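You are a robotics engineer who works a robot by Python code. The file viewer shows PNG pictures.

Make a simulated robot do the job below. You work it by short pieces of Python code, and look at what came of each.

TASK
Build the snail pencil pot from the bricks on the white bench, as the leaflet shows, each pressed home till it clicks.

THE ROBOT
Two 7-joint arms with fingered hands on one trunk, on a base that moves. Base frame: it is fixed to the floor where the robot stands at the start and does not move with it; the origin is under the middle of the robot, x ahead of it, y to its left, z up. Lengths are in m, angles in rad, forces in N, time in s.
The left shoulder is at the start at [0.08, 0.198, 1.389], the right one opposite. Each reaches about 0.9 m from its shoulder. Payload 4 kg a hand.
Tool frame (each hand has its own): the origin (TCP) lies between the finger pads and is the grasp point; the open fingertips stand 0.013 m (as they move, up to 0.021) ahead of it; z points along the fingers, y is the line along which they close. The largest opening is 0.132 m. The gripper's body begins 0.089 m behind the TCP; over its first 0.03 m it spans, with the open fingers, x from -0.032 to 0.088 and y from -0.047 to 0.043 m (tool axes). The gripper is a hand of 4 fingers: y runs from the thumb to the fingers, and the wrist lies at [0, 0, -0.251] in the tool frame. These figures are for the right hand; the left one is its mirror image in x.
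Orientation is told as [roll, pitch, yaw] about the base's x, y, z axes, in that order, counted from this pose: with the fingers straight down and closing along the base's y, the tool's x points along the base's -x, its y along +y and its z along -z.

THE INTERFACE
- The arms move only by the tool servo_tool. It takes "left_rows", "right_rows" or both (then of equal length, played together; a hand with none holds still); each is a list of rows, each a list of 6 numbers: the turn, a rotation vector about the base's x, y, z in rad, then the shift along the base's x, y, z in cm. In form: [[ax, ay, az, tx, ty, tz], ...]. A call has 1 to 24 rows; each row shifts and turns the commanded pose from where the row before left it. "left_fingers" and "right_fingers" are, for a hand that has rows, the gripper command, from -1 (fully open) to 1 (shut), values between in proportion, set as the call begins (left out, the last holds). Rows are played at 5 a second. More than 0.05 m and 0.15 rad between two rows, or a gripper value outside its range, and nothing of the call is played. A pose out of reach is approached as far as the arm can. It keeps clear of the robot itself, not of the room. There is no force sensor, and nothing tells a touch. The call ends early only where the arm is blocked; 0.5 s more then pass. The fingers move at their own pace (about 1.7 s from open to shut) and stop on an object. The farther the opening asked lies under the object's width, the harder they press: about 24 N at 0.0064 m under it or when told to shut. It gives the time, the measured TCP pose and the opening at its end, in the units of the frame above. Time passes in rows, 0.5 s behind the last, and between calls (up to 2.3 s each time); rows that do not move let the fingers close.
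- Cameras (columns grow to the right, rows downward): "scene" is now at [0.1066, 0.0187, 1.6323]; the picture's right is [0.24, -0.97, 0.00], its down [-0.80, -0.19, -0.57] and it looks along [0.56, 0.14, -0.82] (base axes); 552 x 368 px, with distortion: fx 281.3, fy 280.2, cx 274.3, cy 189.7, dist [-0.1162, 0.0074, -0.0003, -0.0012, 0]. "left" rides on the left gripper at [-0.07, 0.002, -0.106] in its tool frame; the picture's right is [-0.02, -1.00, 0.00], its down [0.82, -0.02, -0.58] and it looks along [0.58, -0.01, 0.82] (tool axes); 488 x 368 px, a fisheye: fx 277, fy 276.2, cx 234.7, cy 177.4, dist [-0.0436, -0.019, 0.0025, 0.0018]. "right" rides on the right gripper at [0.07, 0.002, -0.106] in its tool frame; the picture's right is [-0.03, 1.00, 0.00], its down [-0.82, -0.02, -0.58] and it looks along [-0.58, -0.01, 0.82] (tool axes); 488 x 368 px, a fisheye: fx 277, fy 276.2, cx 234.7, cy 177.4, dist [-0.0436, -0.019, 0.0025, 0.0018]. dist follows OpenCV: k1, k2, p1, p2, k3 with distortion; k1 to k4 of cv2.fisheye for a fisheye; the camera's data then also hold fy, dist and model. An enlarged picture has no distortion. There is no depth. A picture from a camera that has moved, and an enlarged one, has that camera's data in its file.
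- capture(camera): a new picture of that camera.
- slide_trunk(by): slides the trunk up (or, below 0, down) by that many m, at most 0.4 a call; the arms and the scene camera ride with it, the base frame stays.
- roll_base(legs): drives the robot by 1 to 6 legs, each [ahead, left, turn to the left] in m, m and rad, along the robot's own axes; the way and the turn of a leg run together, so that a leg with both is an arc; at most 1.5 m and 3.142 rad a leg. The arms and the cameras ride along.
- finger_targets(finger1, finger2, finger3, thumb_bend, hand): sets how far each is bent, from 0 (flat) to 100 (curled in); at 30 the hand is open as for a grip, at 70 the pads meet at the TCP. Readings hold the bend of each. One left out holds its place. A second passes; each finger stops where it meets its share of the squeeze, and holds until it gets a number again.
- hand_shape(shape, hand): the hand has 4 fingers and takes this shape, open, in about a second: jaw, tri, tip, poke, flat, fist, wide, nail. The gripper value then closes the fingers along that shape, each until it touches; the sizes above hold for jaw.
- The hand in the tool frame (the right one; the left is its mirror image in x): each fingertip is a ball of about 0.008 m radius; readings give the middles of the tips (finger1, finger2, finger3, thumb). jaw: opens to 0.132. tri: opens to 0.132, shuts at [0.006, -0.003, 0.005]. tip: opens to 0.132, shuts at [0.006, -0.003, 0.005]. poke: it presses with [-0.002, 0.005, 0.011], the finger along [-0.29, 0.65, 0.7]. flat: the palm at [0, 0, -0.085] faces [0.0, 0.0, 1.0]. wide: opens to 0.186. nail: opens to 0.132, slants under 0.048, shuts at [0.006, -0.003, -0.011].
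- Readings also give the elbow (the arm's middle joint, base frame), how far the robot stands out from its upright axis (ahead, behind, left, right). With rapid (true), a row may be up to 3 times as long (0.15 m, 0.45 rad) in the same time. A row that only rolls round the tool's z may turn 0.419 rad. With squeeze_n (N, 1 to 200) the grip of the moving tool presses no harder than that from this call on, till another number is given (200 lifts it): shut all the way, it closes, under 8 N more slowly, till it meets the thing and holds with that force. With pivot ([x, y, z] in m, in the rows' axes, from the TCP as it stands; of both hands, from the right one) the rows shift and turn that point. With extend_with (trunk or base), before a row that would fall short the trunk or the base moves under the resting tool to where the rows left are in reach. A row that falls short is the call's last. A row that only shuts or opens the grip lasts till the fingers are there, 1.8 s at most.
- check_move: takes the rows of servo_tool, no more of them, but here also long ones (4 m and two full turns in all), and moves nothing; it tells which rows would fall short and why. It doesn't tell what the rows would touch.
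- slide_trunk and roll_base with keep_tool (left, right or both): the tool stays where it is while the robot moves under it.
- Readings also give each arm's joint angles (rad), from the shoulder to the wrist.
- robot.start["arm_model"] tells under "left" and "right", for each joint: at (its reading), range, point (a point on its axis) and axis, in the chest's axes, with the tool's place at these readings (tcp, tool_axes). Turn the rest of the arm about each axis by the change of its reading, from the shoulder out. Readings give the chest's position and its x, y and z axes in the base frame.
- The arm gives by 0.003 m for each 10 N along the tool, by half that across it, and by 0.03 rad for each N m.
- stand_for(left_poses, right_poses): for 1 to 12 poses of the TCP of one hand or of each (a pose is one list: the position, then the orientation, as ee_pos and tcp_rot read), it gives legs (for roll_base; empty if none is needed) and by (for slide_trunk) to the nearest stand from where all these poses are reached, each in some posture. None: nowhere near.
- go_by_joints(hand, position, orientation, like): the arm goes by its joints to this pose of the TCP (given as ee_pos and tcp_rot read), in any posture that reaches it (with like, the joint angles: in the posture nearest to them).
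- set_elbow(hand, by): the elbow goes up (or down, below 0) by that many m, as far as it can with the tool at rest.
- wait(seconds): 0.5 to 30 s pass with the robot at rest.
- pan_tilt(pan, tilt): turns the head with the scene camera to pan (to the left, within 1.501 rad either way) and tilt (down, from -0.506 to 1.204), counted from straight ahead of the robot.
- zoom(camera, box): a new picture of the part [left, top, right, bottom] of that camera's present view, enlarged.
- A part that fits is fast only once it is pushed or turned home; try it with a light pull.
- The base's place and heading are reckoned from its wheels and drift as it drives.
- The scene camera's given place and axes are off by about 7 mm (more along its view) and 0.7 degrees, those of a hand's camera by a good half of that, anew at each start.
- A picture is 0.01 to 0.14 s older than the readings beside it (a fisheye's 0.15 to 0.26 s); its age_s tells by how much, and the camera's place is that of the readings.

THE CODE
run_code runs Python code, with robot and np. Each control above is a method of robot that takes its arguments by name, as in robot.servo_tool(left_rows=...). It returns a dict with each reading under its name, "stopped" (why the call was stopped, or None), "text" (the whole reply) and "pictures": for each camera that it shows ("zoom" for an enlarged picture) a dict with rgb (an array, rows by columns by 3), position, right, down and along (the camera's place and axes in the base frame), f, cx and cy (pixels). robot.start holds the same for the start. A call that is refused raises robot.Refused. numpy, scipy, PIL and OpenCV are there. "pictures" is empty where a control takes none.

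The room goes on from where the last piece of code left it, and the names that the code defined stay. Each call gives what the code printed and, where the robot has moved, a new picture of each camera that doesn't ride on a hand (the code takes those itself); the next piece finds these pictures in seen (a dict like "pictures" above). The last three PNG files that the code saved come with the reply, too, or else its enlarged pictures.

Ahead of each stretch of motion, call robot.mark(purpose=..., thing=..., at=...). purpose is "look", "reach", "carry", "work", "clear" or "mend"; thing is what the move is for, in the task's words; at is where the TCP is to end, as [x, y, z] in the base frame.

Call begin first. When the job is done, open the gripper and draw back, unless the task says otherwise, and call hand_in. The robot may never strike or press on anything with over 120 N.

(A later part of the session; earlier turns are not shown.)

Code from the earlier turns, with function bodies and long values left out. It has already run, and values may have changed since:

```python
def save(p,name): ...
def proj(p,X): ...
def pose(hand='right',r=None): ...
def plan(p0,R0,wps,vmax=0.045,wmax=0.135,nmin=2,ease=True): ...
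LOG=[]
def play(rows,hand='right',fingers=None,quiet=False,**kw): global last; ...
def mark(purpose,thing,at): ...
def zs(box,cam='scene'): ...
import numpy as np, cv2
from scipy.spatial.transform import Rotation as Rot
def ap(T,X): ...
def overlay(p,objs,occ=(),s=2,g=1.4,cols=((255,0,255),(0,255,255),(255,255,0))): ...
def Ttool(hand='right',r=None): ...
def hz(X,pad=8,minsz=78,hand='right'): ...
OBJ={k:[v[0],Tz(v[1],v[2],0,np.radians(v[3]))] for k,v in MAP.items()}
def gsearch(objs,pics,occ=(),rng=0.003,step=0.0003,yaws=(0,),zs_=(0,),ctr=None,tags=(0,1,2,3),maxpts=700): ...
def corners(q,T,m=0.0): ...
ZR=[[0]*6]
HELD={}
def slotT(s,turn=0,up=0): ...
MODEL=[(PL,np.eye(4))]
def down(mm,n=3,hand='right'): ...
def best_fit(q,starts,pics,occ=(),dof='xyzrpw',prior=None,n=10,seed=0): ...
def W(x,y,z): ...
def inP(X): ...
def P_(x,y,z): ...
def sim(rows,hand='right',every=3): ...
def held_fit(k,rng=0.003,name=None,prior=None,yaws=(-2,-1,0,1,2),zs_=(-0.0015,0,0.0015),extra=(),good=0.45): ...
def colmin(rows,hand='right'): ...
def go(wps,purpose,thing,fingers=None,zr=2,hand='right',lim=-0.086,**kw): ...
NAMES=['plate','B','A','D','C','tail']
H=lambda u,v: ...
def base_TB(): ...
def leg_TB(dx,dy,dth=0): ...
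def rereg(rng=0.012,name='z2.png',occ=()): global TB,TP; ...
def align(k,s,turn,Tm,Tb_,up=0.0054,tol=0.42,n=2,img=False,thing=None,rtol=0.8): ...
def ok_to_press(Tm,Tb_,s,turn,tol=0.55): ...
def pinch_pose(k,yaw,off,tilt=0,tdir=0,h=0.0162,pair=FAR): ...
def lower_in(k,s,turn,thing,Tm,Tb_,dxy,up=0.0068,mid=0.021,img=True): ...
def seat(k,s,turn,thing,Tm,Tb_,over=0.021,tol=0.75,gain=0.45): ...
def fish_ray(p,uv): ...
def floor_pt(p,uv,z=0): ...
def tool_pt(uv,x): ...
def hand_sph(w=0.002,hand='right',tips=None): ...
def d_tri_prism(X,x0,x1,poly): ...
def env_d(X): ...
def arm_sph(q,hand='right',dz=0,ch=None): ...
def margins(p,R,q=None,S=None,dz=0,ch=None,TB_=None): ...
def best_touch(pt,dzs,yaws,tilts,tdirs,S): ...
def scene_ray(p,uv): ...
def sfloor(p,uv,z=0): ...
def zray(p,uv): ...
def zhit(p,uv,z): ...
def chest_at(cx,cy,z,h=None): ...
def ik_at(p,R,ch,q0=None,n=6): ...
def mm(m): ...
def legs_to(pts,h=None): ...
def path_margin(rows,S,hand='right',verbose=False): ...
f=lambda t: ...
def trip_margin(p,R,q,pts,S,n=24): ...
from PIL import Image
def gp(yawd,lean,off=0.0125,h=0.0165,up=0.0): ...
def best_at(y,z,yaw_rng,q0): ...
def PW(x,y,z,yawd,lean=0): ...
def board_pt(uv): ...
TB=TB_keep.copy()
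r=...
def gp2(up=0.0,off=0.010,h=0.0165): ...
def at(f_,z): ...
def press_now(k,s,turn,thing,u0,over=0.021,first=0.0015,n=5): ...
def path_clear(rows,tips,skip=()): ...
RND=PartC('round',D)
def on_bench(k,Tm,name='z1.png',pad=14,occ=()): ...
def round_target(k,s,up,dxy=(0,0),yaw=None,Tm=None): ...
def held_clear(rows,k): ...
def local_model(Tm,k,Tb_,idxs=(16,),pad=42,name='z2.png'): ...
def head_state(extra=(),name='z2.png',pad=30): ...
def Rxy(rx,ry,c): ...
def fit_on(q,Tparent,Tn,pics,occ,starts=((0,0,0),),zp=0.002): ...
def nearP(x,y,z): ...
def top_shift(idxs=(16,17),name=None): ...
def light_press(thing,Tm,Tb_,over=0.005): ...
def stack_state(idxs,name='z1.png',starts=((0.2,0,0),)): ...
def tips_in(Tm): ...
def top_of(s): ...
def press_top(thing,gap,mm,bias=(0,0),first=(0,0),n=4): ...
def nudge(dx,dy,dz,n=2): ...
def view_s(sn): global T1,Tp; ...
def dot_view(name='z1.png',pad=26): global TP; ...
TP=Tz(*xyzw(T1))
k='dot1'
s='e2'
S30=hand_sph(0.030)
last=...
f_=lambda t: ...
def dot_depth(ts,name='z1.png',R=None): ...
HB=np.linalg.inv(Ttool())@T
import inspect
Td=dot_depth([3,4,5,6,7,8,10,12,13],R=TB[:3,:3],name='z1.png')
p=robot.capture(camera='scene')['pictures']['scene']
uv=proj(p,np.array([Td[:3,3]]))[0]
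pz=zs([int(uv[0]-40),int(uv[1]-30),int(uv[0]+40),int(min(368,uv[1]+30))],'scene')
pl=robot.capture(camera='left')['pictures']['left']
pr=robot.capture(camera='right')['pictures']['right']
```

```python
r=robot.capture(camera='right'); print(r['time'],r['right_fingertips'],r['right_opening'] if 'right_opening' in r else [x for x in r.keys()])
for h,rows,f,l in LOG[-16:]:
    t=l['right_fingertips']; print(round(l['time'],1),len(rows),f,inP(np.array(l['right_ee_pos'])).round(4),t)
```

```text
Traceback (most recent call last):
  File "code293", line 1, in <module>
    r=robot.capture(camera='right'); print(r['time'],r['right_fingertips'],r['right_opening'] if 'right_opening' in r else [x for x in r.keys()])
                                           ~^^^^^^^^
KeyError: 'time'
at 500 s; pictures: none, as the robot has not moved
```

```python
print(list(r.keys()), r['text'][:600])
for h,rows,f,l in LOG[-16:]:
    t=l['right_fingertips']; print(round(l['time'],1),len(rows),f,inP(np.array(l['right_ee_pos'])).round(4),t)
```

```text
['stopped', 'text', 'taken', 'pictures'] taken
474.7 8 None [ 0.2538 -0.1053  0.0366] [[0.0177, 0.0229, 0.0049], [-0.0181, 0.0229, 0.0051], [-0.0184, -0.0232, 0.0054], [0.0188, -0.023, 0.0053]]
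476.0 6 None [ 0.2526 -0.1067  0.0155] [[0.0177, 0.0229, 0.0049], [-0.0181, 0.0229, 0.0051], [-0.0184, -0.0232, 0.0054], [0.0188, -0.023, 0.0053]]
476.7 1 1 [ 0.2533 -0.1069  0.0154] [[0.0183, 0.0159, 0.0048], [-0.018, 0.0183, 0.0046], [-0.0183, -0.0193, 0.0053], [0.0193, -0.0149, 0.005]]
478.6 5 None [ 0.2518 -0.1064  0.0248] [[0.0182, 0.0064, 0.0041], [-0.0185, 0.0094, 0.0037], [-0.0178, -0.0115, 0.003], [0.0191, -0.0059, 0.0039]]
482.5 10 None [0.1826 0.0268 0.1109] [[0.0182, 0.0064, 0.0041], [-0.0185, 0.0094, 0.0037], [-0.0178, -0.0115, 0.003], [0.0191, -0.0059, 0.0039]]
483.4 4 None [0.1831 0.0249 0.107 ] [[0.0182, 0.0064, 0.0041], [-0.0185, 0.0094, 0.0037], [-0.0178, -0.0115, 0.003], [0.0191, -0.0059, 0.0039]]
484.1 3 None [0.1836 0.026  0.1055] [[0.0182, 0.0064, 0.0041], [-0.0185, 0.0094, 0.0037], [-0.0178, -0.0115, 0.003], [0.0191, -0.0059, 0.0039]]
485.4 6 None [0.1818 0.0271 0.1038] [[0.0182, 0.0064, 0.0041], [-0.0185, 0.0094, 0.0037], [-0.0178, -0.0115, 0.003], [0.0191, -0.0059, 0.0039]]
486.7 6 None [0.1831 0.0263 0.1008] [[0.0182, 0.0064, 0.0041], [-0.0187, 0.0084, 0.0047], [-0.0172, -0.0106, 0.0036], [0.0191, -0.0059, 0.0039]]
487.6 2 None [0.1834 0.0263 0.1017] [[0.0182, 0.0064, 0.0041], [-0.0179, 0.0092, 0.004], [-0.0176, -0.0111, 0.0033], [0.0191, -0.0059, 0.0039]]
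488.6 1 0.5757575757575757 [0.1839 0.0256 0.1003] [[0.0177, 0.0209, 0.0051], [-0.018, 0.0215, 0.0047], [-0.0177, -0.0226, 0.0047], [0.0185, -0.0222, 0.0051]]
489.6 4 None [0.1831 0.0273 0.117 ] [[0.0181, 0.0224, 0.0048], [-0.018, 0.0215, 0.0047], [-0.0177, -0.0226, 0.0047], [0.0185, -0.0222, 0.0051]]
494.6 16 None [-0.0812  0.1267  0.0391] [[0.0181, 0.0224, 0.0048], [-0.018, 0.0215, 0.0047], [-0.0177, -0.0226, 0.0047], [0.0185, -0.0222, 0.0051]]
495.9 6 None [-0.0814  0.1248  0.0191] [[0.0175, 0.0208, 0.005], [-0.018, 0.0215, 0.0047], [-0.0177, -0.0226, 0.0047], [0.0185, -0.0222, 0.0051]]
498.1 10 1 [-0.0827  0.1241  0.0186] [[0.0177, 0.0117, 0.0049], [-0.0179, 0.0064, 0.0043], [-0.0172, -0.0053, 0.0049], [0.018, -0.0136, 0.005]]
499.6 5 None [-0.0823  0.1241  0.0291] [[0.0181, 0.0091, 0.0052], [-0.0177, 0.008, 0.0049], [-0.0182, -0.0047, 0.0049], [0.0174, -0.0102, 0.0037]]
at 500 s; pictures: none, as the robot has not moved
```

```python
last=robot.wait(seconds=2.0); print(last['time'],last['right_fingertips'],inP(pose()[0]))
Td=dot_depth([4,5,6,7,8],R=TB[:3,:3],name='z1.png')
```

```text
501.6 [[0.0181, 0.0091, 0.0052], [-0.0177, 0.008, 0.0049], [-0.0174, -0.004, 0.0061], [0.0181, -0.0095, 0.0052]] [-0.0824  0.1241  0.0291]
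4 0.316 [21.55  0.33 18.01] [-0.0998  0.123   0.0071]
5 0.307 [20.9 -0.2 19. ] [-0.0989  0.1225  0.0062]
6 0.325 [20.59 -0.11 19.93] [-0.0984  0.1227  0.0054]
7 0.323 [20.27 -0.02 20.86] [-0.0979  0.1228  0.0045]
8 0.322 [20.02 -0.06 21.78] [-0.0975  0.1228  0.0037]
at 502 s; pictures: scene, z1.png
```

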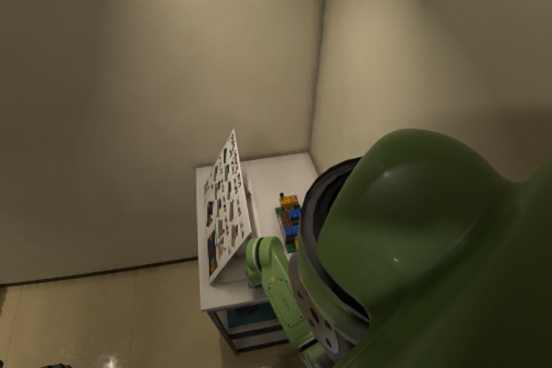

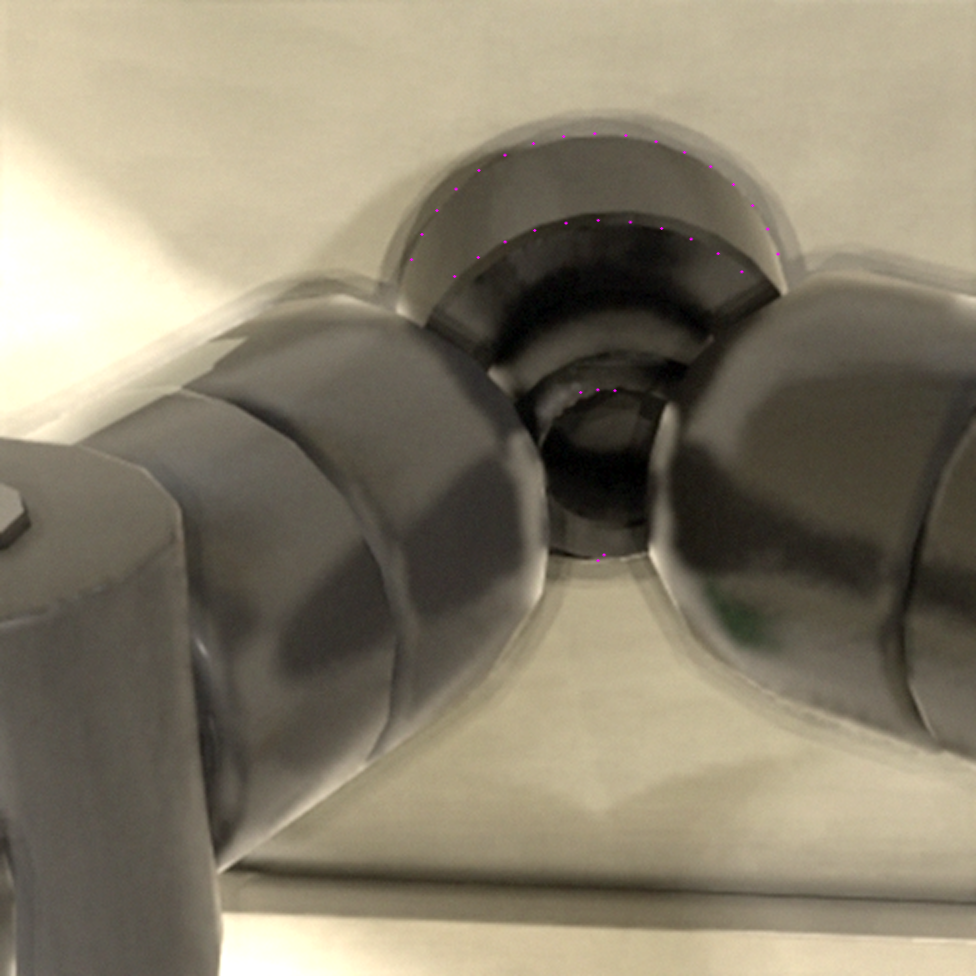

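```python
Tb_=Ttool()@HELD[k]; pa=hz(corners(OBJ[k][0],Td),pad=16); A=pa['rgb'].copy()
last=robot.wait(seconds=3.0); print(last['time'],last['right_fingertips'],inP(pose()[0]))
pb=hz(corners(OBJ[k][0],Td),pad=16); B=pb['rgb'].copy()
import cv2
g=lambda x:(255*(cv2.cvtColor(x,cv2.COLOR_RGB2GRAY)/255.)**(1/2.2)).astype(np.uint8)
print(A.shape,B.shape)
save(np.dstack([g(A),g(B),g(B)]),'z1.png')
```

```text
504.6 [[0.0181, 0.0091, 0.0052], [-0.0177, 0.008, 0.0049], [-0.0174, -0.004, 0.0061], [0.0181, -0.0095, 0.0052]] [-0.0824  0.1241  0.0291]
(488, 488, 3) (488, 488, 3)
at 505 s; pictures: scene, z1.png
```

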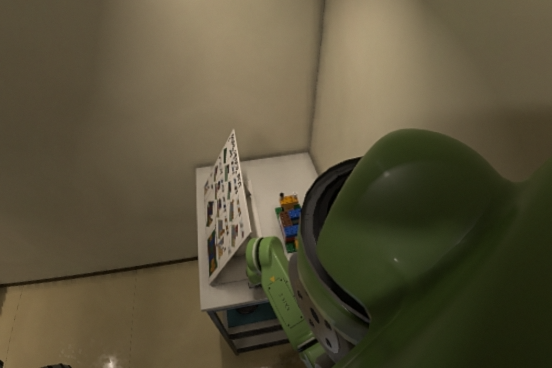

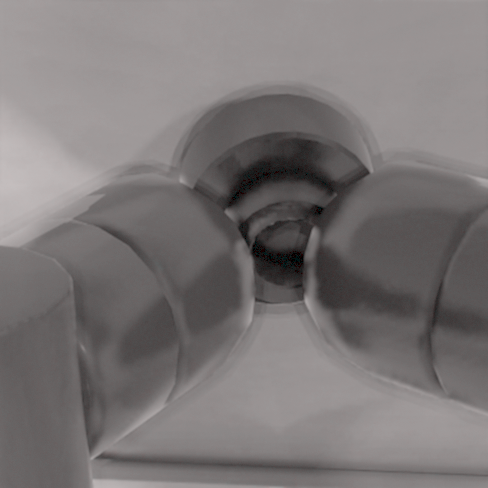

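```python
Tt=Ttool(); p=hz(corners(OBJ[k][0],Td),pad=16); res=[]
cam=np.array(p['position'])
for t_ in (-2,0,2):
  for ry in (-9,-6,-3,0,3,6,9):
    T=Td.copy(); d=T[:3,3]-cam; d/=np.linalg.norm(d); T[:3,3]+=d*t_/1000
    c=T[:3,3]+T[:3,2]*0.005; Rr=Rot.from_rotvec(Tt[:3,1]*np.radians(ry)).as_matrix(); T[:3,:3]=Rr@T[:3,:3]; T[:3,3]=c-T[:3,2]*0.005
    d0,s_=gsearch([(OBJ[k][0],T)],[p],[],0.0012,0.0001,(0,),(0,)); T=d0@T; res.append((float(s_),t_,ry,T))
for r_ in sorted(res,key=lambda r:-r[0])[:8]: print(round(r_[0],3),r_[1],r_[2],((np.linalg.inv(Tt)@r_[3])[:3,3]*1000).round(2))
save(overlay(p,[(OBJ[k][0],max(res,key=lambda r:r[0])[3])],g=2.2),'z1.png')
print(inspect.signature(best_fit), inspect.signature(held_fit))
```

```text
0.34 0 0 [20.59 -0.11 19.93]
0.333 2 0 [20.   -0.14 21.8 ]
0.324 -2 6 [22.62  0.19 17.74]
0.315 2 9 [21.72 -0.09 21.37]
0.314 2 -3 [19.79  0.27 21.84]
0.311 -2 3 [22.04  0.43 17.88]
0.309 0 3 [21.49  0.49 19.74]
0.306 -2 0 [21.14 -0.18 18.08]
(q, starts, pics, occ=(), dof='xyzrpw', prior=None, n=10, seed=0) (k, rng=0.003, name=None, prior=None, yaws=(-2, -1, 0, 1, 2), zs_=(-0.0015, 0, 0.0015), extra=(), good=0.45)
at 505 s; pictures: z1.png
```

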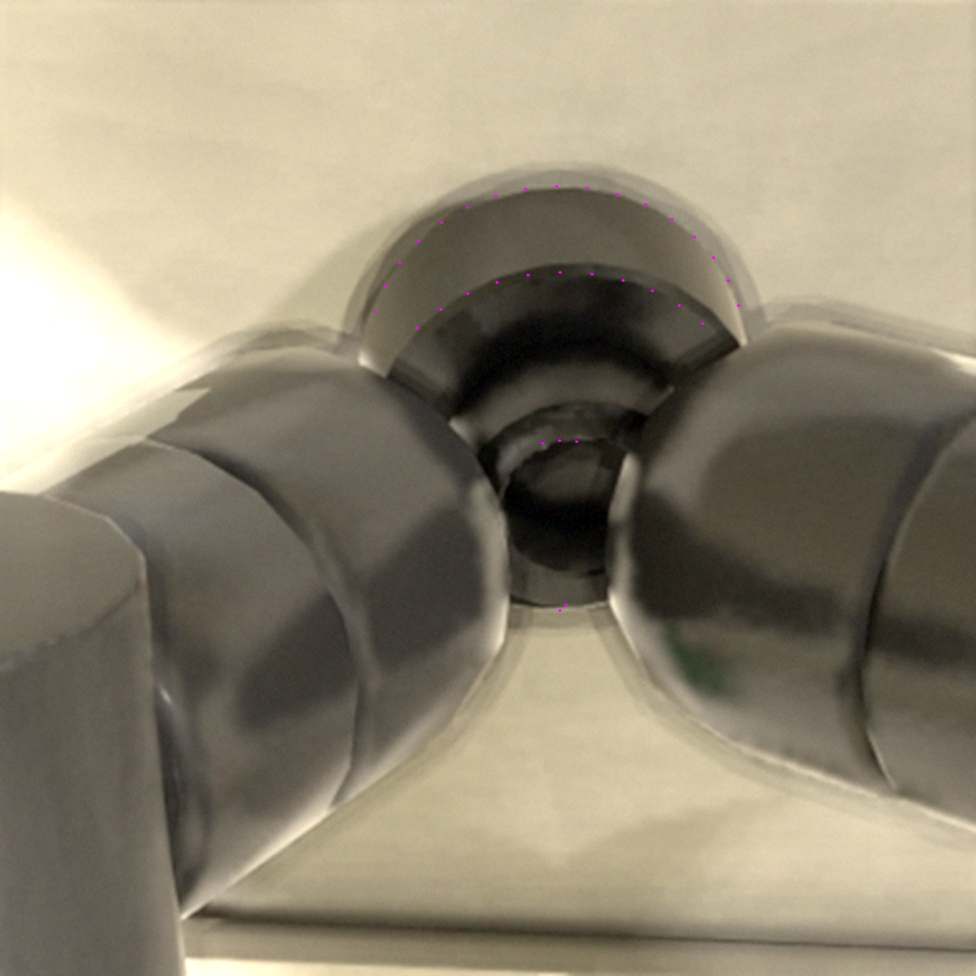

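```python
q=OBJ[k][0]; print(type(q), {a:(b if np.size(b)<8 else np.shape(b)) for a,b in (q.items() if isinstance(q,dict) else vars(q).items())})
from scipy.ndimage import map_coordinates, gaussian_filter
from scipy.optimize import least_squares
def rim_fit(p,T0,r=0.00775,h=0.0064,arcs=None,w=5,show=None,rot=True):
    G=gaussian_filter((p['rgb'].astype(float).mean(2)/255)**(1/2.2),0.8)
    cam=np.array(p['position']); T=T0.copy()
    # angle 0 points at the camera
    v=np.linalg.inv(T0)@np.r_[cam,1]; a0=np.arctan2(v[1],v[0])
    def circ(T,z,a,rr): return ap(T,np.c_[rr*np.cos(a0+a),rr*np.sin(a0+a),z+0*a])
    def mk(x):
        T=T0.copy(); T[:3,3]+=x[:3]/1000
        if rot: T[:3,:3]=T0[:3,:3]@Rot.from_rotvec([x[3]/57.3,x[4]/57.3,0]).as_matrix()
        return T
    x=np.zeros(5)
    for it in range(3):
        T=mk(x); obs=[]
        for z,a1,a2,sg in arcs:
            a=np.radians(np.arange(a1,a2+1,3.0)); uv=proj(p,circ(T,z,a,r)); uo=proj(p,circ(T,z,a,r+0.0002)); n=uo-uv; n/=np.linalg.norm(n,axis=1)[:,None]
            ts=np.arange(-w,w+.01,0.25); P=uv[:,None]+n[:,None]*ts[None,:,None]; I=map_coordinates(G,[P[...,1],P[...,0]],order=1); D=np.gradient(I,axis=1)*sg; j=D.argmax(1)
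            obs.append((z,a,P[np.arange(len(a)),j],n))
        f=lambda x:np.concatenate([((proj(p,circ(mk(x),z,a,r))-e)*n).sum(1) for z,a,e,n in obs]+[x[3:]*0.02])
        sol=least_squares(f,x,loss='soft_l1',f_scale=0.5); x=sol.x
    T=mk(x)
    if show:
        im=cv2.resize((255*(p['rgb']/255.)**(1/2.2)).astype(np.uint8),None,fx=2,fy=2)
        for z,a,e,n in obs:
            for u in e: cv2.circle(im,(int(u[0]*2+1),int(u[1]*2+1)),1,(255,255,0),-1)
            for u in proj(p,circ(T,z,a,r)): cv2.circle(im,(int(u[0]*2+1),int(u[1]*2+1)),1,(255,0,255),-1)
        save(im,show)
    return T,x,np.sqrt((f(x)**2).mean())
arcs=[(0,-72,72,1),(0.0064,-55,55,1),(0.0064,170,190,1)]
for rot in (False,True):
    T,x,e=rim_fit(p,Td,arcs=arcs,show='z1.png',rot=rot); print(x.round(2),round(e,2),((np.linalg.inv(Tt)@T)[:3,3]*1000).round(2),inP(T[:3,3]).round(4),np.degrees(TB[:3,:3].T@T[:3,2]).round(1))
```

```text
<class 'Part'> {'kind': 'dot', 'boxes': [], 'cyls': (2, 5), 'round': True, 'h': 0.0064, 'studs': array([[0.    , 0.    , 0.0103]]), 'X': (128, 3), 'Tn': (128, 3), 'tag': (128,)}
[ 0.18  0.42 -0.82  0.    0.  ] 2.43 [20.31 -0.13 20.83] [-0.0979  0.1227  0.0046] [ 0.   0.  57.3]
[ 0.5   0.32 -0.79 -4.52 -2.09] 2.38 [20.28 -0.47 20.8 ] [-0.0979  0.1224  0.0046] [-2.1  4.5 57.1]
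at 505 s; pictures: z1.png
```

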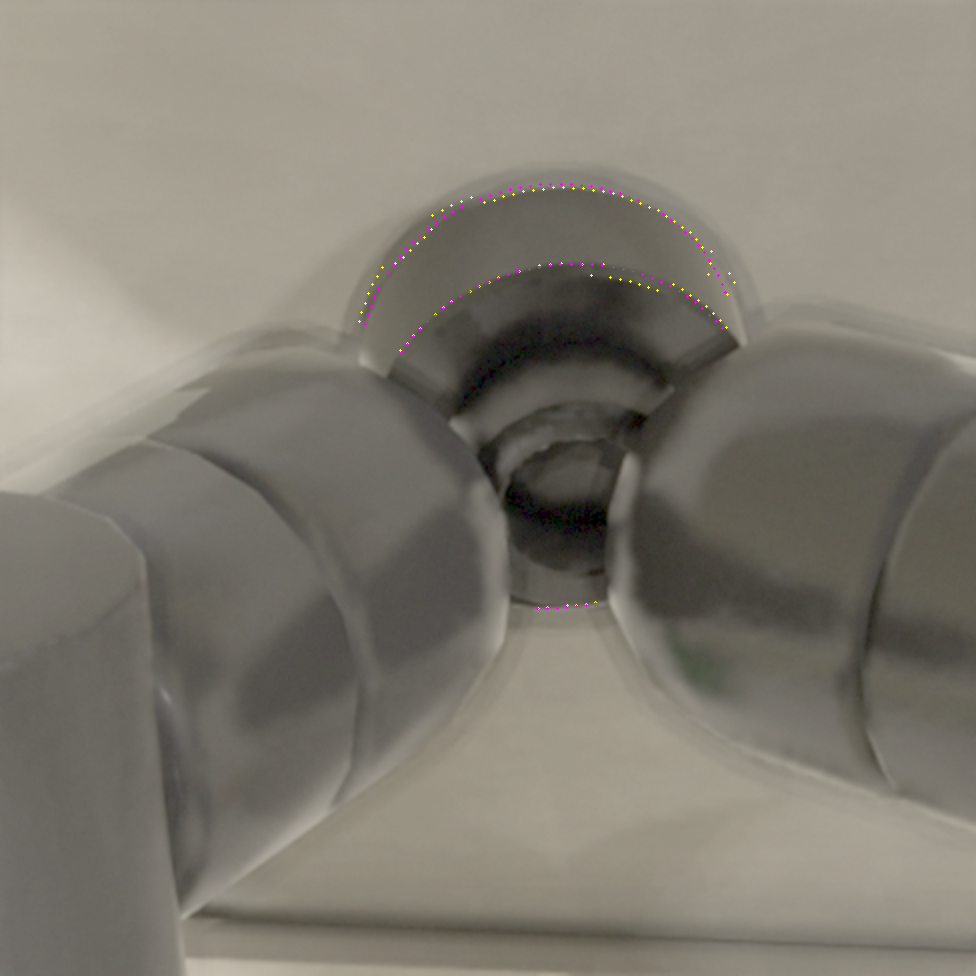

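```python
print(q.cyls, RND.cyls)
for rot in (False,True):
    T,x,e=rim_fit(p,Td,arcs=arcs,show='z1.png',rot=rot,w=9); print(x.round(2),round(e,2),((np.linalg.inv(Tt)@T)[:3,3]*1000).round(2),inP(T[:3,3]).round(4),np.degrees(TB[:3,:3].T@T[:3,2]).round(1))
c=p['rgb'][70:330,150:400]; c=(255*np.clip(c/140.,0,1)**(1/1.8)).astype(np.uint8); save(cv2.resize(c,None,fx=4,fy=4,interpolation=cv2.INTER_CUBIC),'z2.png')
```

```text
[(0, 0, 0.00774, 0, 0.0064), (0, 0, 0.00464, 0.0064, 0.0103)] [(0, 0, 0.00774, 0, 0.0192), (0, 0, 0.00464, 0.0192, 0.0231)]
[ 0.05 -0.02 -0.16  0.    0.  ] 3.81 [20.62 -0.16 20.08] [-0.0984  0.1226  0.0052] [ 0.   0.  57.3]
[ 0.45 -0.64  0.47 -6.38 -1.13] 3.25 [20.91 -0.76 19.38] [-0.0988  0.122   0.0058] [-1.1  6.4 56.9]
at 505 s; pictures: z1.png, z2.png
```

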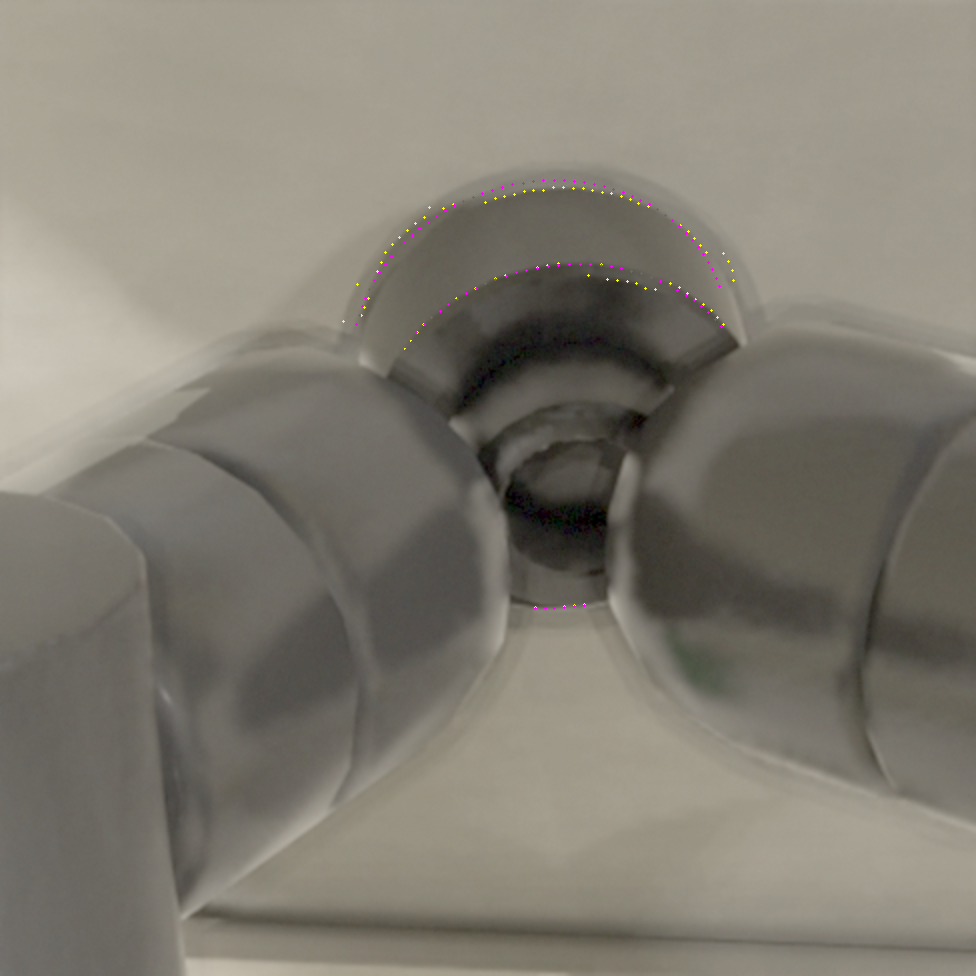

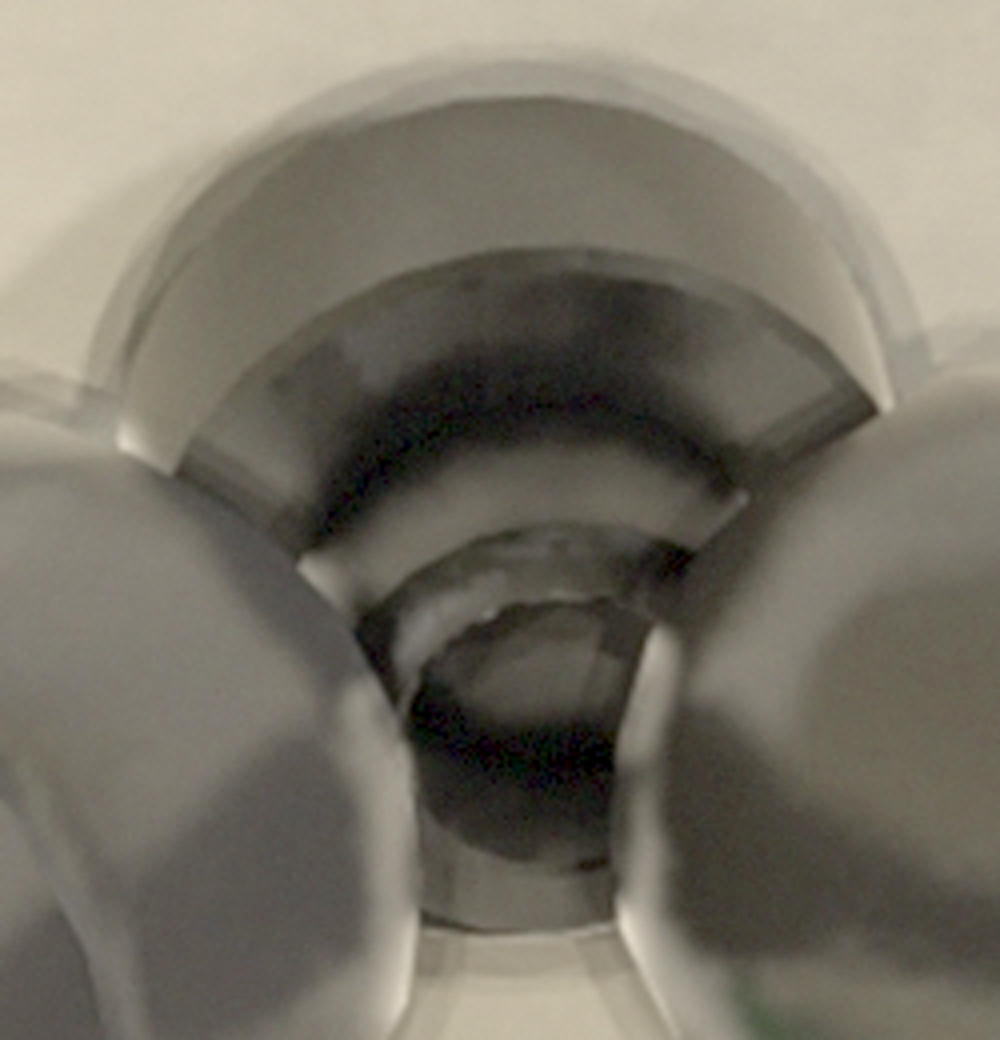

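```python
def pts_fit(p,T0,groups,rot=True):
    a=np.radians(np.arange(0,360,0.5))
    def mk(x):
        T=T0.copy(); T[:3,3]+=x[:3]/1000
        if rot: T[:3,:3]=Rot.from_rotvec(TB[:3,:3]@np.array([x[3]/57.3,x[4]/57.3,0])).as_matrix()@T0[:3,:3]
        return T
    def f(x):
        T=mk(x); o=[]
        for z,r,P in groups:
            C=proj(p,ap(T,np.c_[r*np.cos(a),r*np.sin(a),z+0*a])); c=C.mean(0)
            for u in P:
                j=np.argmin(((C-u)**2).sum(1)); t=C[(j+1)%len(a)]-C[j-1]; n=np.array([t[1],-t[0]])/np.linalg.norm(t); n*=np.sign(n@(C[j]-c)); o.append((u-C[j])@n)
        return np.r_[o,x[3:]*0.01]
    sol=least_squares(f,np.zeros(5),diff_step=None,x_scale=1.0,jac='3-point'); return mk(sol.x),sol.x,f(sol.x)
cv=lambda P:(np.array(P,float)+0.5)/4-0.5+[150,70]
gr=[(0,0.00774,cv([(535,97),(450,103),(350,130),(270,178),(650,112),(720,143),(790,205),(850,285)])),
    (0.0064,0.00774,cv([(555,248),(450,262),(350,300),(260,358),(190,435),(650,258),(730,287),(810,337),(875,400)])),
    (0.0103,0.00464,cv([(550,524),(480,535),(420,568),(365,620),(620,532),(685,553),(520,932)]))]
for rot in (False,True):
    T,x,e=pts_fit(p,Td,gr,rot); print(x.round(2),e.round(1),((np.linalg.inv(Tt)@T)[:3,3]*1000).round(2),inP(T[:3,3]).round(4),np.degrees(TB[:3,:3].T@T[:3,2]).round(1))
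im=cv2.resize(c,None,fx=4,fy=4,interpolation=cv2.INTER_CUBIC); a=np.radians(np.arange(0,360,5.))
for z,r_,_ in gr:
    for u in proj(p,ap(T,np.c_[r_*np.cos(a),r_*np.sin(a),z+0*a])): v=(u-[150,70]+0.5)*4-0.5; cv2.circle(im,(int(v[0]),int(v[1])),2,(255,0,255),-1)
save(im,'z2.png')
```

```text
[-0.4  -0.14  0.41  0.    0.  ] [-1.9 -1.2  0.5  1.2 -1.7 -2.5 -5.3 -6.   3.5  2.4  1.4  1.4  1.7  4.   3.6  3.2  3.5 -0.8 -1.6 -3.8 -5.4 -0.3  1.3  0.7  0.   0. ] [20.77  0.22 19.48] [-0.0987  0.123   0.0058] [ 0.   0.  57.3]
[-0.21 -1.49  2.89 -4.75 -2.24] [-1.3 -1.4 -0.8 -1.3  0.   0.2 -1.2 -0.3  2.   1.8  1.5  1.9  1.9  1.9  1.1  0.7  1.5 -1.6 -0.7 -1.5 -2.  -2.8 -2.5 -3.1 -0.  -0. ] [21.42 -0.43 16.8 ] [-0.0998  0.1222  0.0083] [-2.2  4.7 57.1]
at 505 s; pictures: z2.png
```

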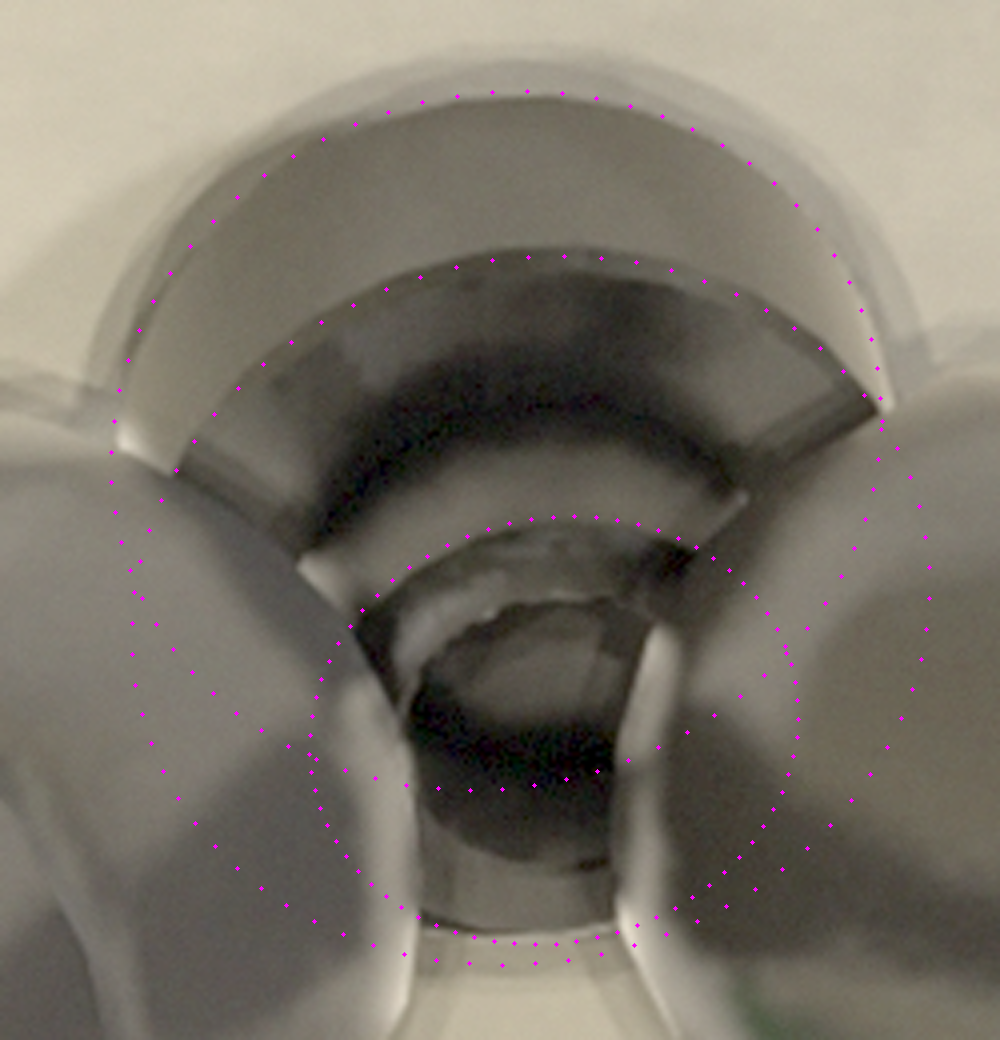

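```python
T=T.copy(); d=T[:3,3]-cam; d/=np.linalg.norm(d); T[:3,3]+=d*0.0017
T[:3,:3]=Rot.from_rotvec(TB[:3,:3]@np.array([-np.radians(4.5),0,0])).as_matrix()@TB[:3,:3]
T,x,e=pts_fit(p,T,gr,False); print(x.round(2),e.round(1),((np.linalg.inv(Tt)@T)[:3,3]*1000).round(2))
HELD[k]=np.linalg.inv(Tt)@T; turn=0
Rh=pose()[1]; off=Rh@HELD[k][:3,3]
ph=(TP@slotT(s,0,0.011))[:3,3]-off; print(inP(ph),inP(pose()[0]))
wps=[(W(-0.070,0.085,0.050),Rh),(W(-0.030,0.042,0.076),Rh),(W(0.030,0.010,0.106),Rh),(W(0.12,-0.025,0.120),Rh),(ph,Rh)]
rows=plan(*pose(),wps,vmax=0.024)
print(len(rows),path_margin(rows,S30),path_clear(rows,last['right_fingertips']),held_clear(rows,k),colmin(rows,'right')[:2])
sim(rows)
```

```text
[-0.07 -0.08 -0.5   0.    0.  ] [-2.7 -2.7 -1.9 -2.2 -1.4 -1.1 -2.3 -0.8  3.1  2.7  2.2  2.4  2.3  3.   2.2  1.7  2.6 -0.7 -0.1 -1.2 -2.  -1.6 -1.2  0.4  0.   0. ] [21.04 -0.4  18.87]
[ 0.2006 -0.0385  0.1168] [-0.0824  0.1241  0.0291]
16 (18.8, 0, {'board': (18.8, 67), 'gusset': (73.0, 24), 'wall': (146.2, 81), 'bench': (15.3, 36)}) (np.float64(4.1), 0, ('f1', 'dot1', np.float64(4.1))) (np.float64(7.1), 15, 18) (np.float64(-0.07236098907345798), np.float64(1.2909479103652035e-06))
0 [-0.08   0.113  0.035] wrist [-0.132  0.106  0.281] [ 0.47 -0.41  0.15  1.98  2.54  1.83  1.14] 0.0 0.0 col -0.072
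3 [-0.048  0.058  0.066] wrist [-0.1    0.051  0.311] [ 0.71 -0.36  0.22  1.97  2.51  1.99  0.83] 0.0 0.0 col -0.055
6 [0.008 0.02  0.098] wrist [-0.043  0.013  0.343] [ 0.83 -0.2   0.3   1.84  2.44  2.15  0.62] 0.0 0.0 col -0.033
9 [ 0.075 -0.01   0.116] wrist [ 0.024 -0.016  0.361] [0.88 0.02 0.3  1.64 2.43 2.19 0.55] 0.0 0.0 col -0.008
12 [ 0.147 -0.031  0.12 ] wrist [ 0.095 -0.038  0.365] [0.9  0.28 0.23 1.38 2.5  2.08 0.59] 0.0 0.0 col 0.019
15 [ 0.201 -0.039  0.117] wrist [ 0.149 -0.045  0.362] [0.89 0.5  0.13 1.15 2.58 1.93 0.67] 0.0 0.0 col 0.040
at 505 s; pictures: none, as the robot has not moved
```

```python
ok=go(wps,'carry','black eye',vmax=0.024); print(ok,last['right_fingertips'])
Tm,Tb_,p=dot_view()
```

```text
rows 16 col -0.072 ikerr 0.0000 every row is in reach
t 508.4 pos [0.8151, 0.1919, 0.9132] rot [0.009, -0.208, 1.202] open 0.0001 q [0.895, 0.485, 0.15, 1.145, 2.587, 1.922, 0.677] elbow [0.611, -0.1035, 1.133] chest [0.3154, -0.3901, 1.3946] stopped None
True [[0.018, 0.0051, 0.0028], [-0.0176, 0.0069, 0.0052], [-0.018, -0.004, 0.0054], [0.0175, -0.0069, 0.0044]]
model s 0.507 n 1625 inl 0.93 rms 0.131 moved [-0.87  0.91 -0.02] [-0.08  0.28  0.44]
off slot [ 0.28 -1.67  8.74 -4.3  -0.2  -2.  ] [[0.018, 0.0051, 0.0028], [-0.0176, 0.0069, 0.0052], [-0.018, -0.004, 0.0054], [0.0175, -0.0069, 0.0044]]
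at 508 s; pictures: scene, z1.png
```

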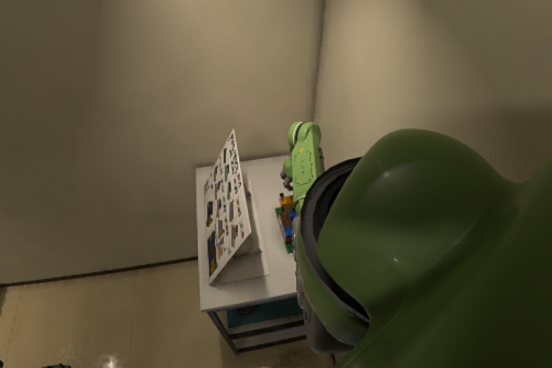

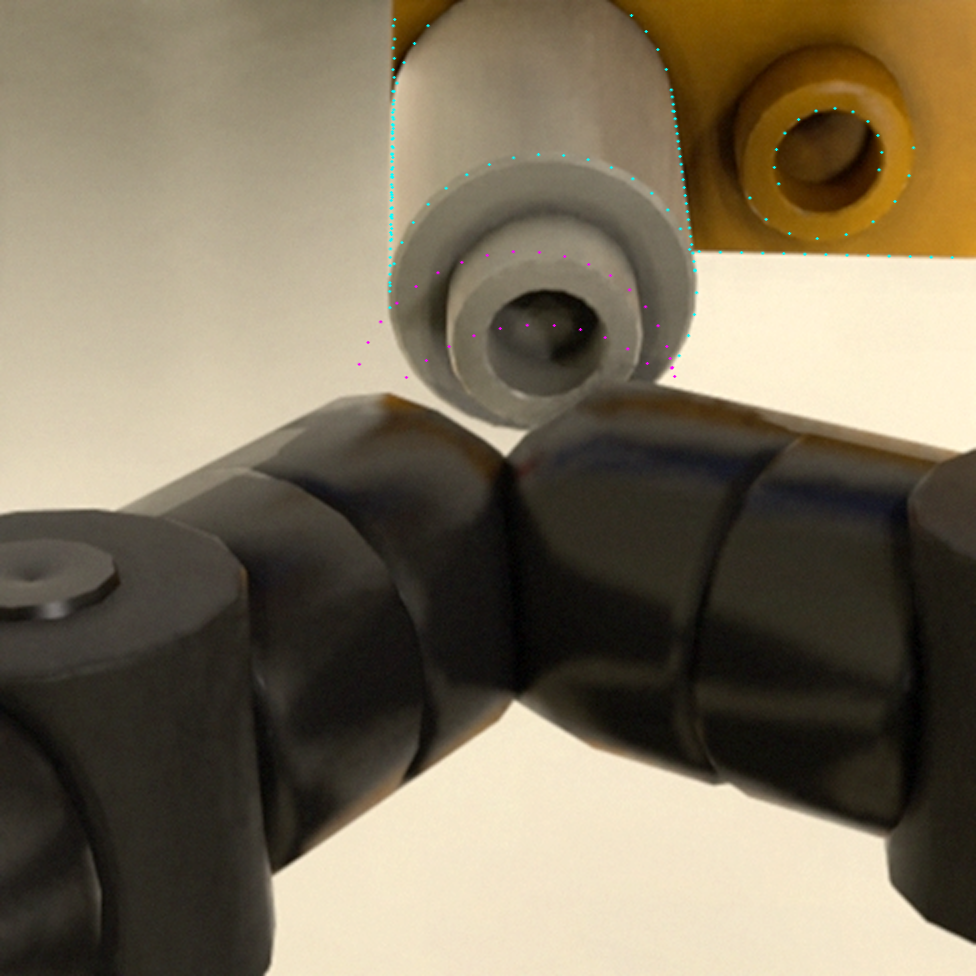

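```python
HELD.clear()
pr=robot.capture(camera='right')['pictures']['right']; save(cv2.resize((255*(pr['rgb']/255.)**(1/1.4)).astype(np.uint8),None,fx=2,fy=2,interpolation=cv2.INTER_CUBIC),'z1.png')
pz=zs([190,180,330,320],'scene'); print(pz['rgb'].shape); save(cv2.resize((255*(pz['rgb']/255.)**(1/1.4)).astype(np.uint8),None,fx=2.5,fy=2.5,interpolation=cv2.INTER_CUBIC),'z2.png')
pl=robot.capture(camera='left')['pictures']['left']; save(cv2.resize((255*(pl['rgb']/255.)**(1/1.4)).astype(np.uint8),None,fx=2,fy=2,interpolation=cv2.INTER_CUBIC),'z3.png')
```

```text
(372, 552, 3)
at 508 s; pictures: z1.png, z2.png, z3.png
```

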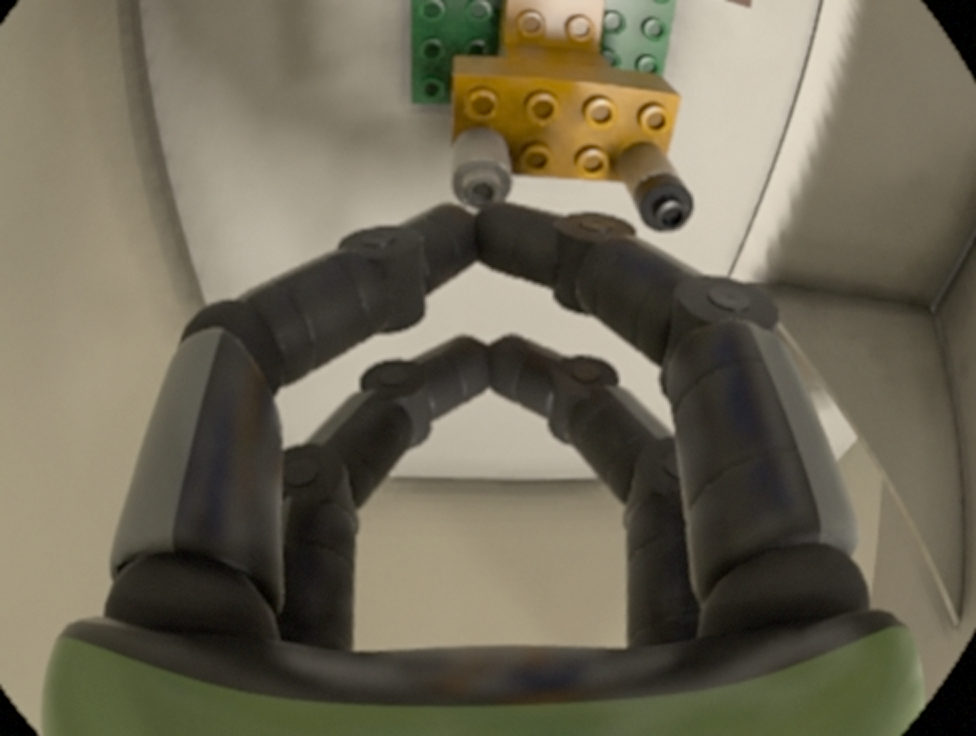

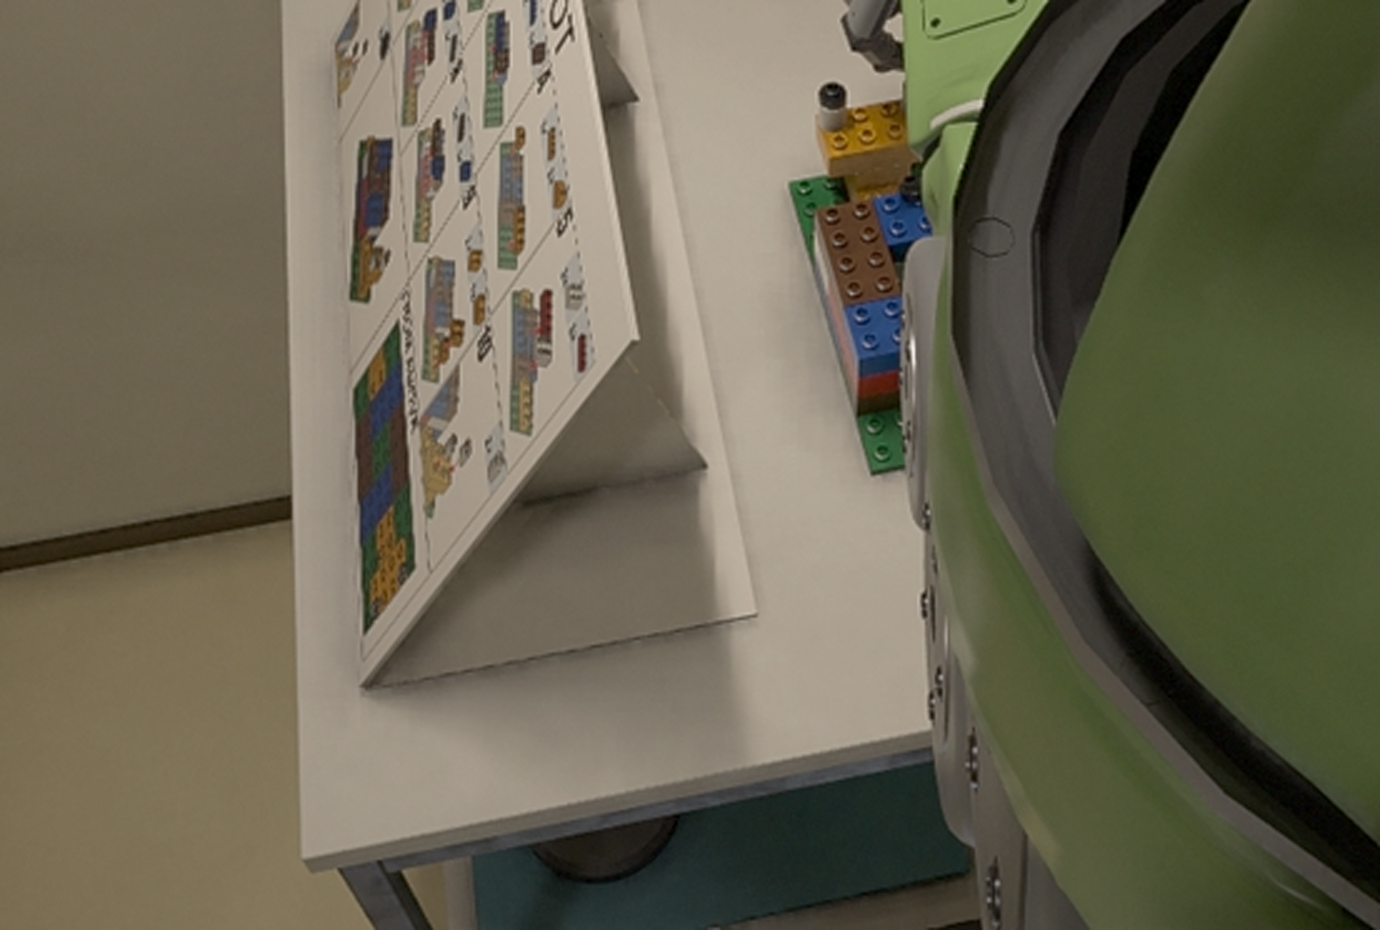

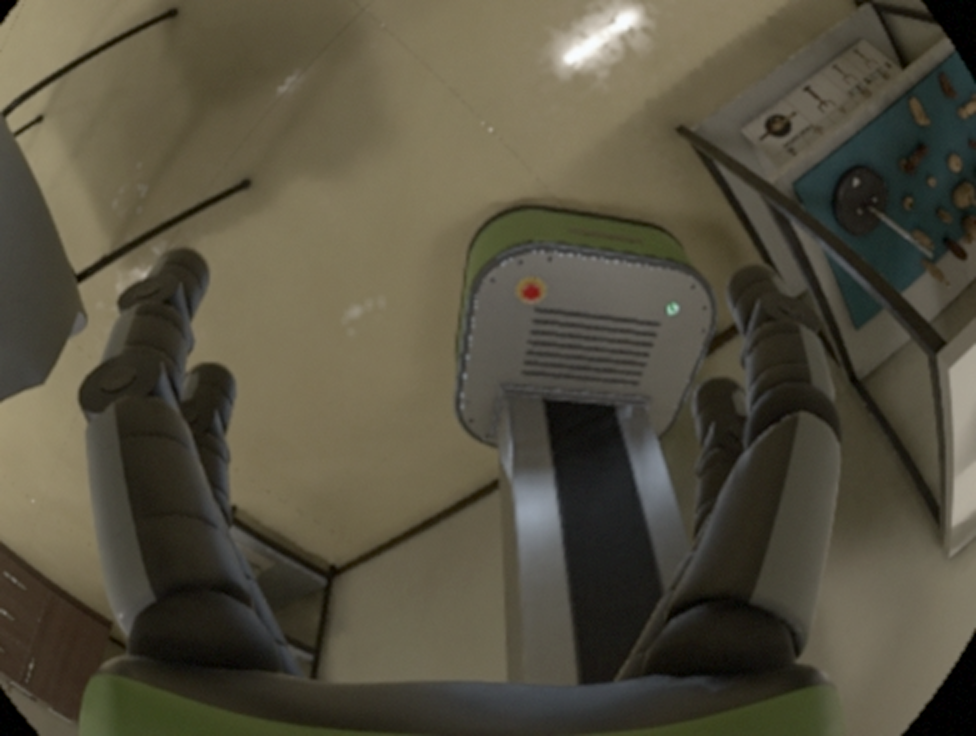

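```python
ps=robot.capture(camera='scene')['pictures']['scene']
uv=proj(ps,np.array([P_(0.024,0,0.066)]))[0]; print(uv)
pz=zs([int(uv[0]-22),int(uv[1]-18),int(uv[0]+22),int(uv[1]+14)],'scene'); print(pz['rgb'].shape); save(cv2.resize((255*(pz['rgb']/255.)**(1/1.5)).astype(np.uint8),None,fx=2.2,fy=2.2,interpolation=cv2.INTER_CUBIC),'z2.png')
for n_,(q_,T_) in zip(NAMES,MODEL): print(n_,q_.kind,T_[:3,3].round(4),round(np.degrees(np.arctan2(T_[1,0],T_[0,0]))),q_.boxes[:1])
```

```text
[291.2241 212.8955]
(372, 552, 3)
plate plate [0. 0. 0.] 0 [([-0.09575, -0.04775, 0], [0.09575, 0.04775, 0.0064])]
B 24 [0.     0.032  0.0064] 0 [([-0.03175, -0.01575, 0], [0.03175, 0.01575, 0.0192])]
A 24 [-0.048   0.016   0.0064] -90 [([-0.03175, -0.01575, 0], [0.03175, 0.01575, 0.0192])]
D 24 [ 0.016  -0.016   0.0064] 90 [([-0.03175, -0.01575, 0], [0.03175, 0.01575, 0.0192])]
C 24 [-0.032  -0.032   0.0064] 0 [([-0.03175, -0.01575, 0], [0.03175, 0.01575, 0.0192])]
tail slope [-0.08    0.      0.0064] 0 [([0, -0.01575, 0], [0.01575, 0.01575, 0.0192])]
neck 24 [0.064  0.     0.0064] 0 [([-0.03175, -0.01575, 0], [0.03175, 0.01575, 0.0192])]
F 24 [0.016  0.016  0.0256] 90 [([-0.03175, -0.01575, 0], [0.03175, 0.01575, 0.0192])]
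E 24 [-0.032   0.032   0.0256] 0 [([-0.03175, -0.01575, 0], [0.03175, 0.01575, 0.0192])]
G 24 [ 0.     -0.032   0.0256] 180 [([-0.03175, -0.01575, 0], [0.03175, 0.01575, 0.0192])]
H 24 [-0.048  -0.016   0.0256] -90 [([-0.03175, -0.01575, 0], [0.03175, 0.01575, 0.0192])]
A2 24 [-0.048   0.016   0.0448] 90 [([-0.03175, -0.01575, 0], [0.03175, 0.01575, 0.0192])]
B2 24 [0.     0.032  0.0448] 0 [([-0.03175, -0.01575, 0], [0.03175, 0.01575, 0.0192])]
D2 24 [ 0.016  -0.016   0.0448] 90 [([-0.03175, -0.01575, 0], [0.03175, 0.01575, 0.0192])]
C2 24 [-0.032  -0.032   0.0448] 180 [([-0.03175, -0.01575, 0], [0.03175, 0.01575, 0.0192])]
throat 22 [0.08   0.     0.0256] 0 [([-0.01575, -0.01575, 0], [0.01575, 0.01575, 0.0192])]
head 24 [0.08   0.     0.0448] -90 [([-0.03175, -0.01575, 0], [0.03175, 0.01575, 0.0192])]
s1 round [0.088 0.024 0.064] 0 []
s2 round [ 0.088 -0.024  0.064] -18 []
e1 dot [0.088  0.024  0.0832] -1 []
at 508 s; pictures: z2.png
```

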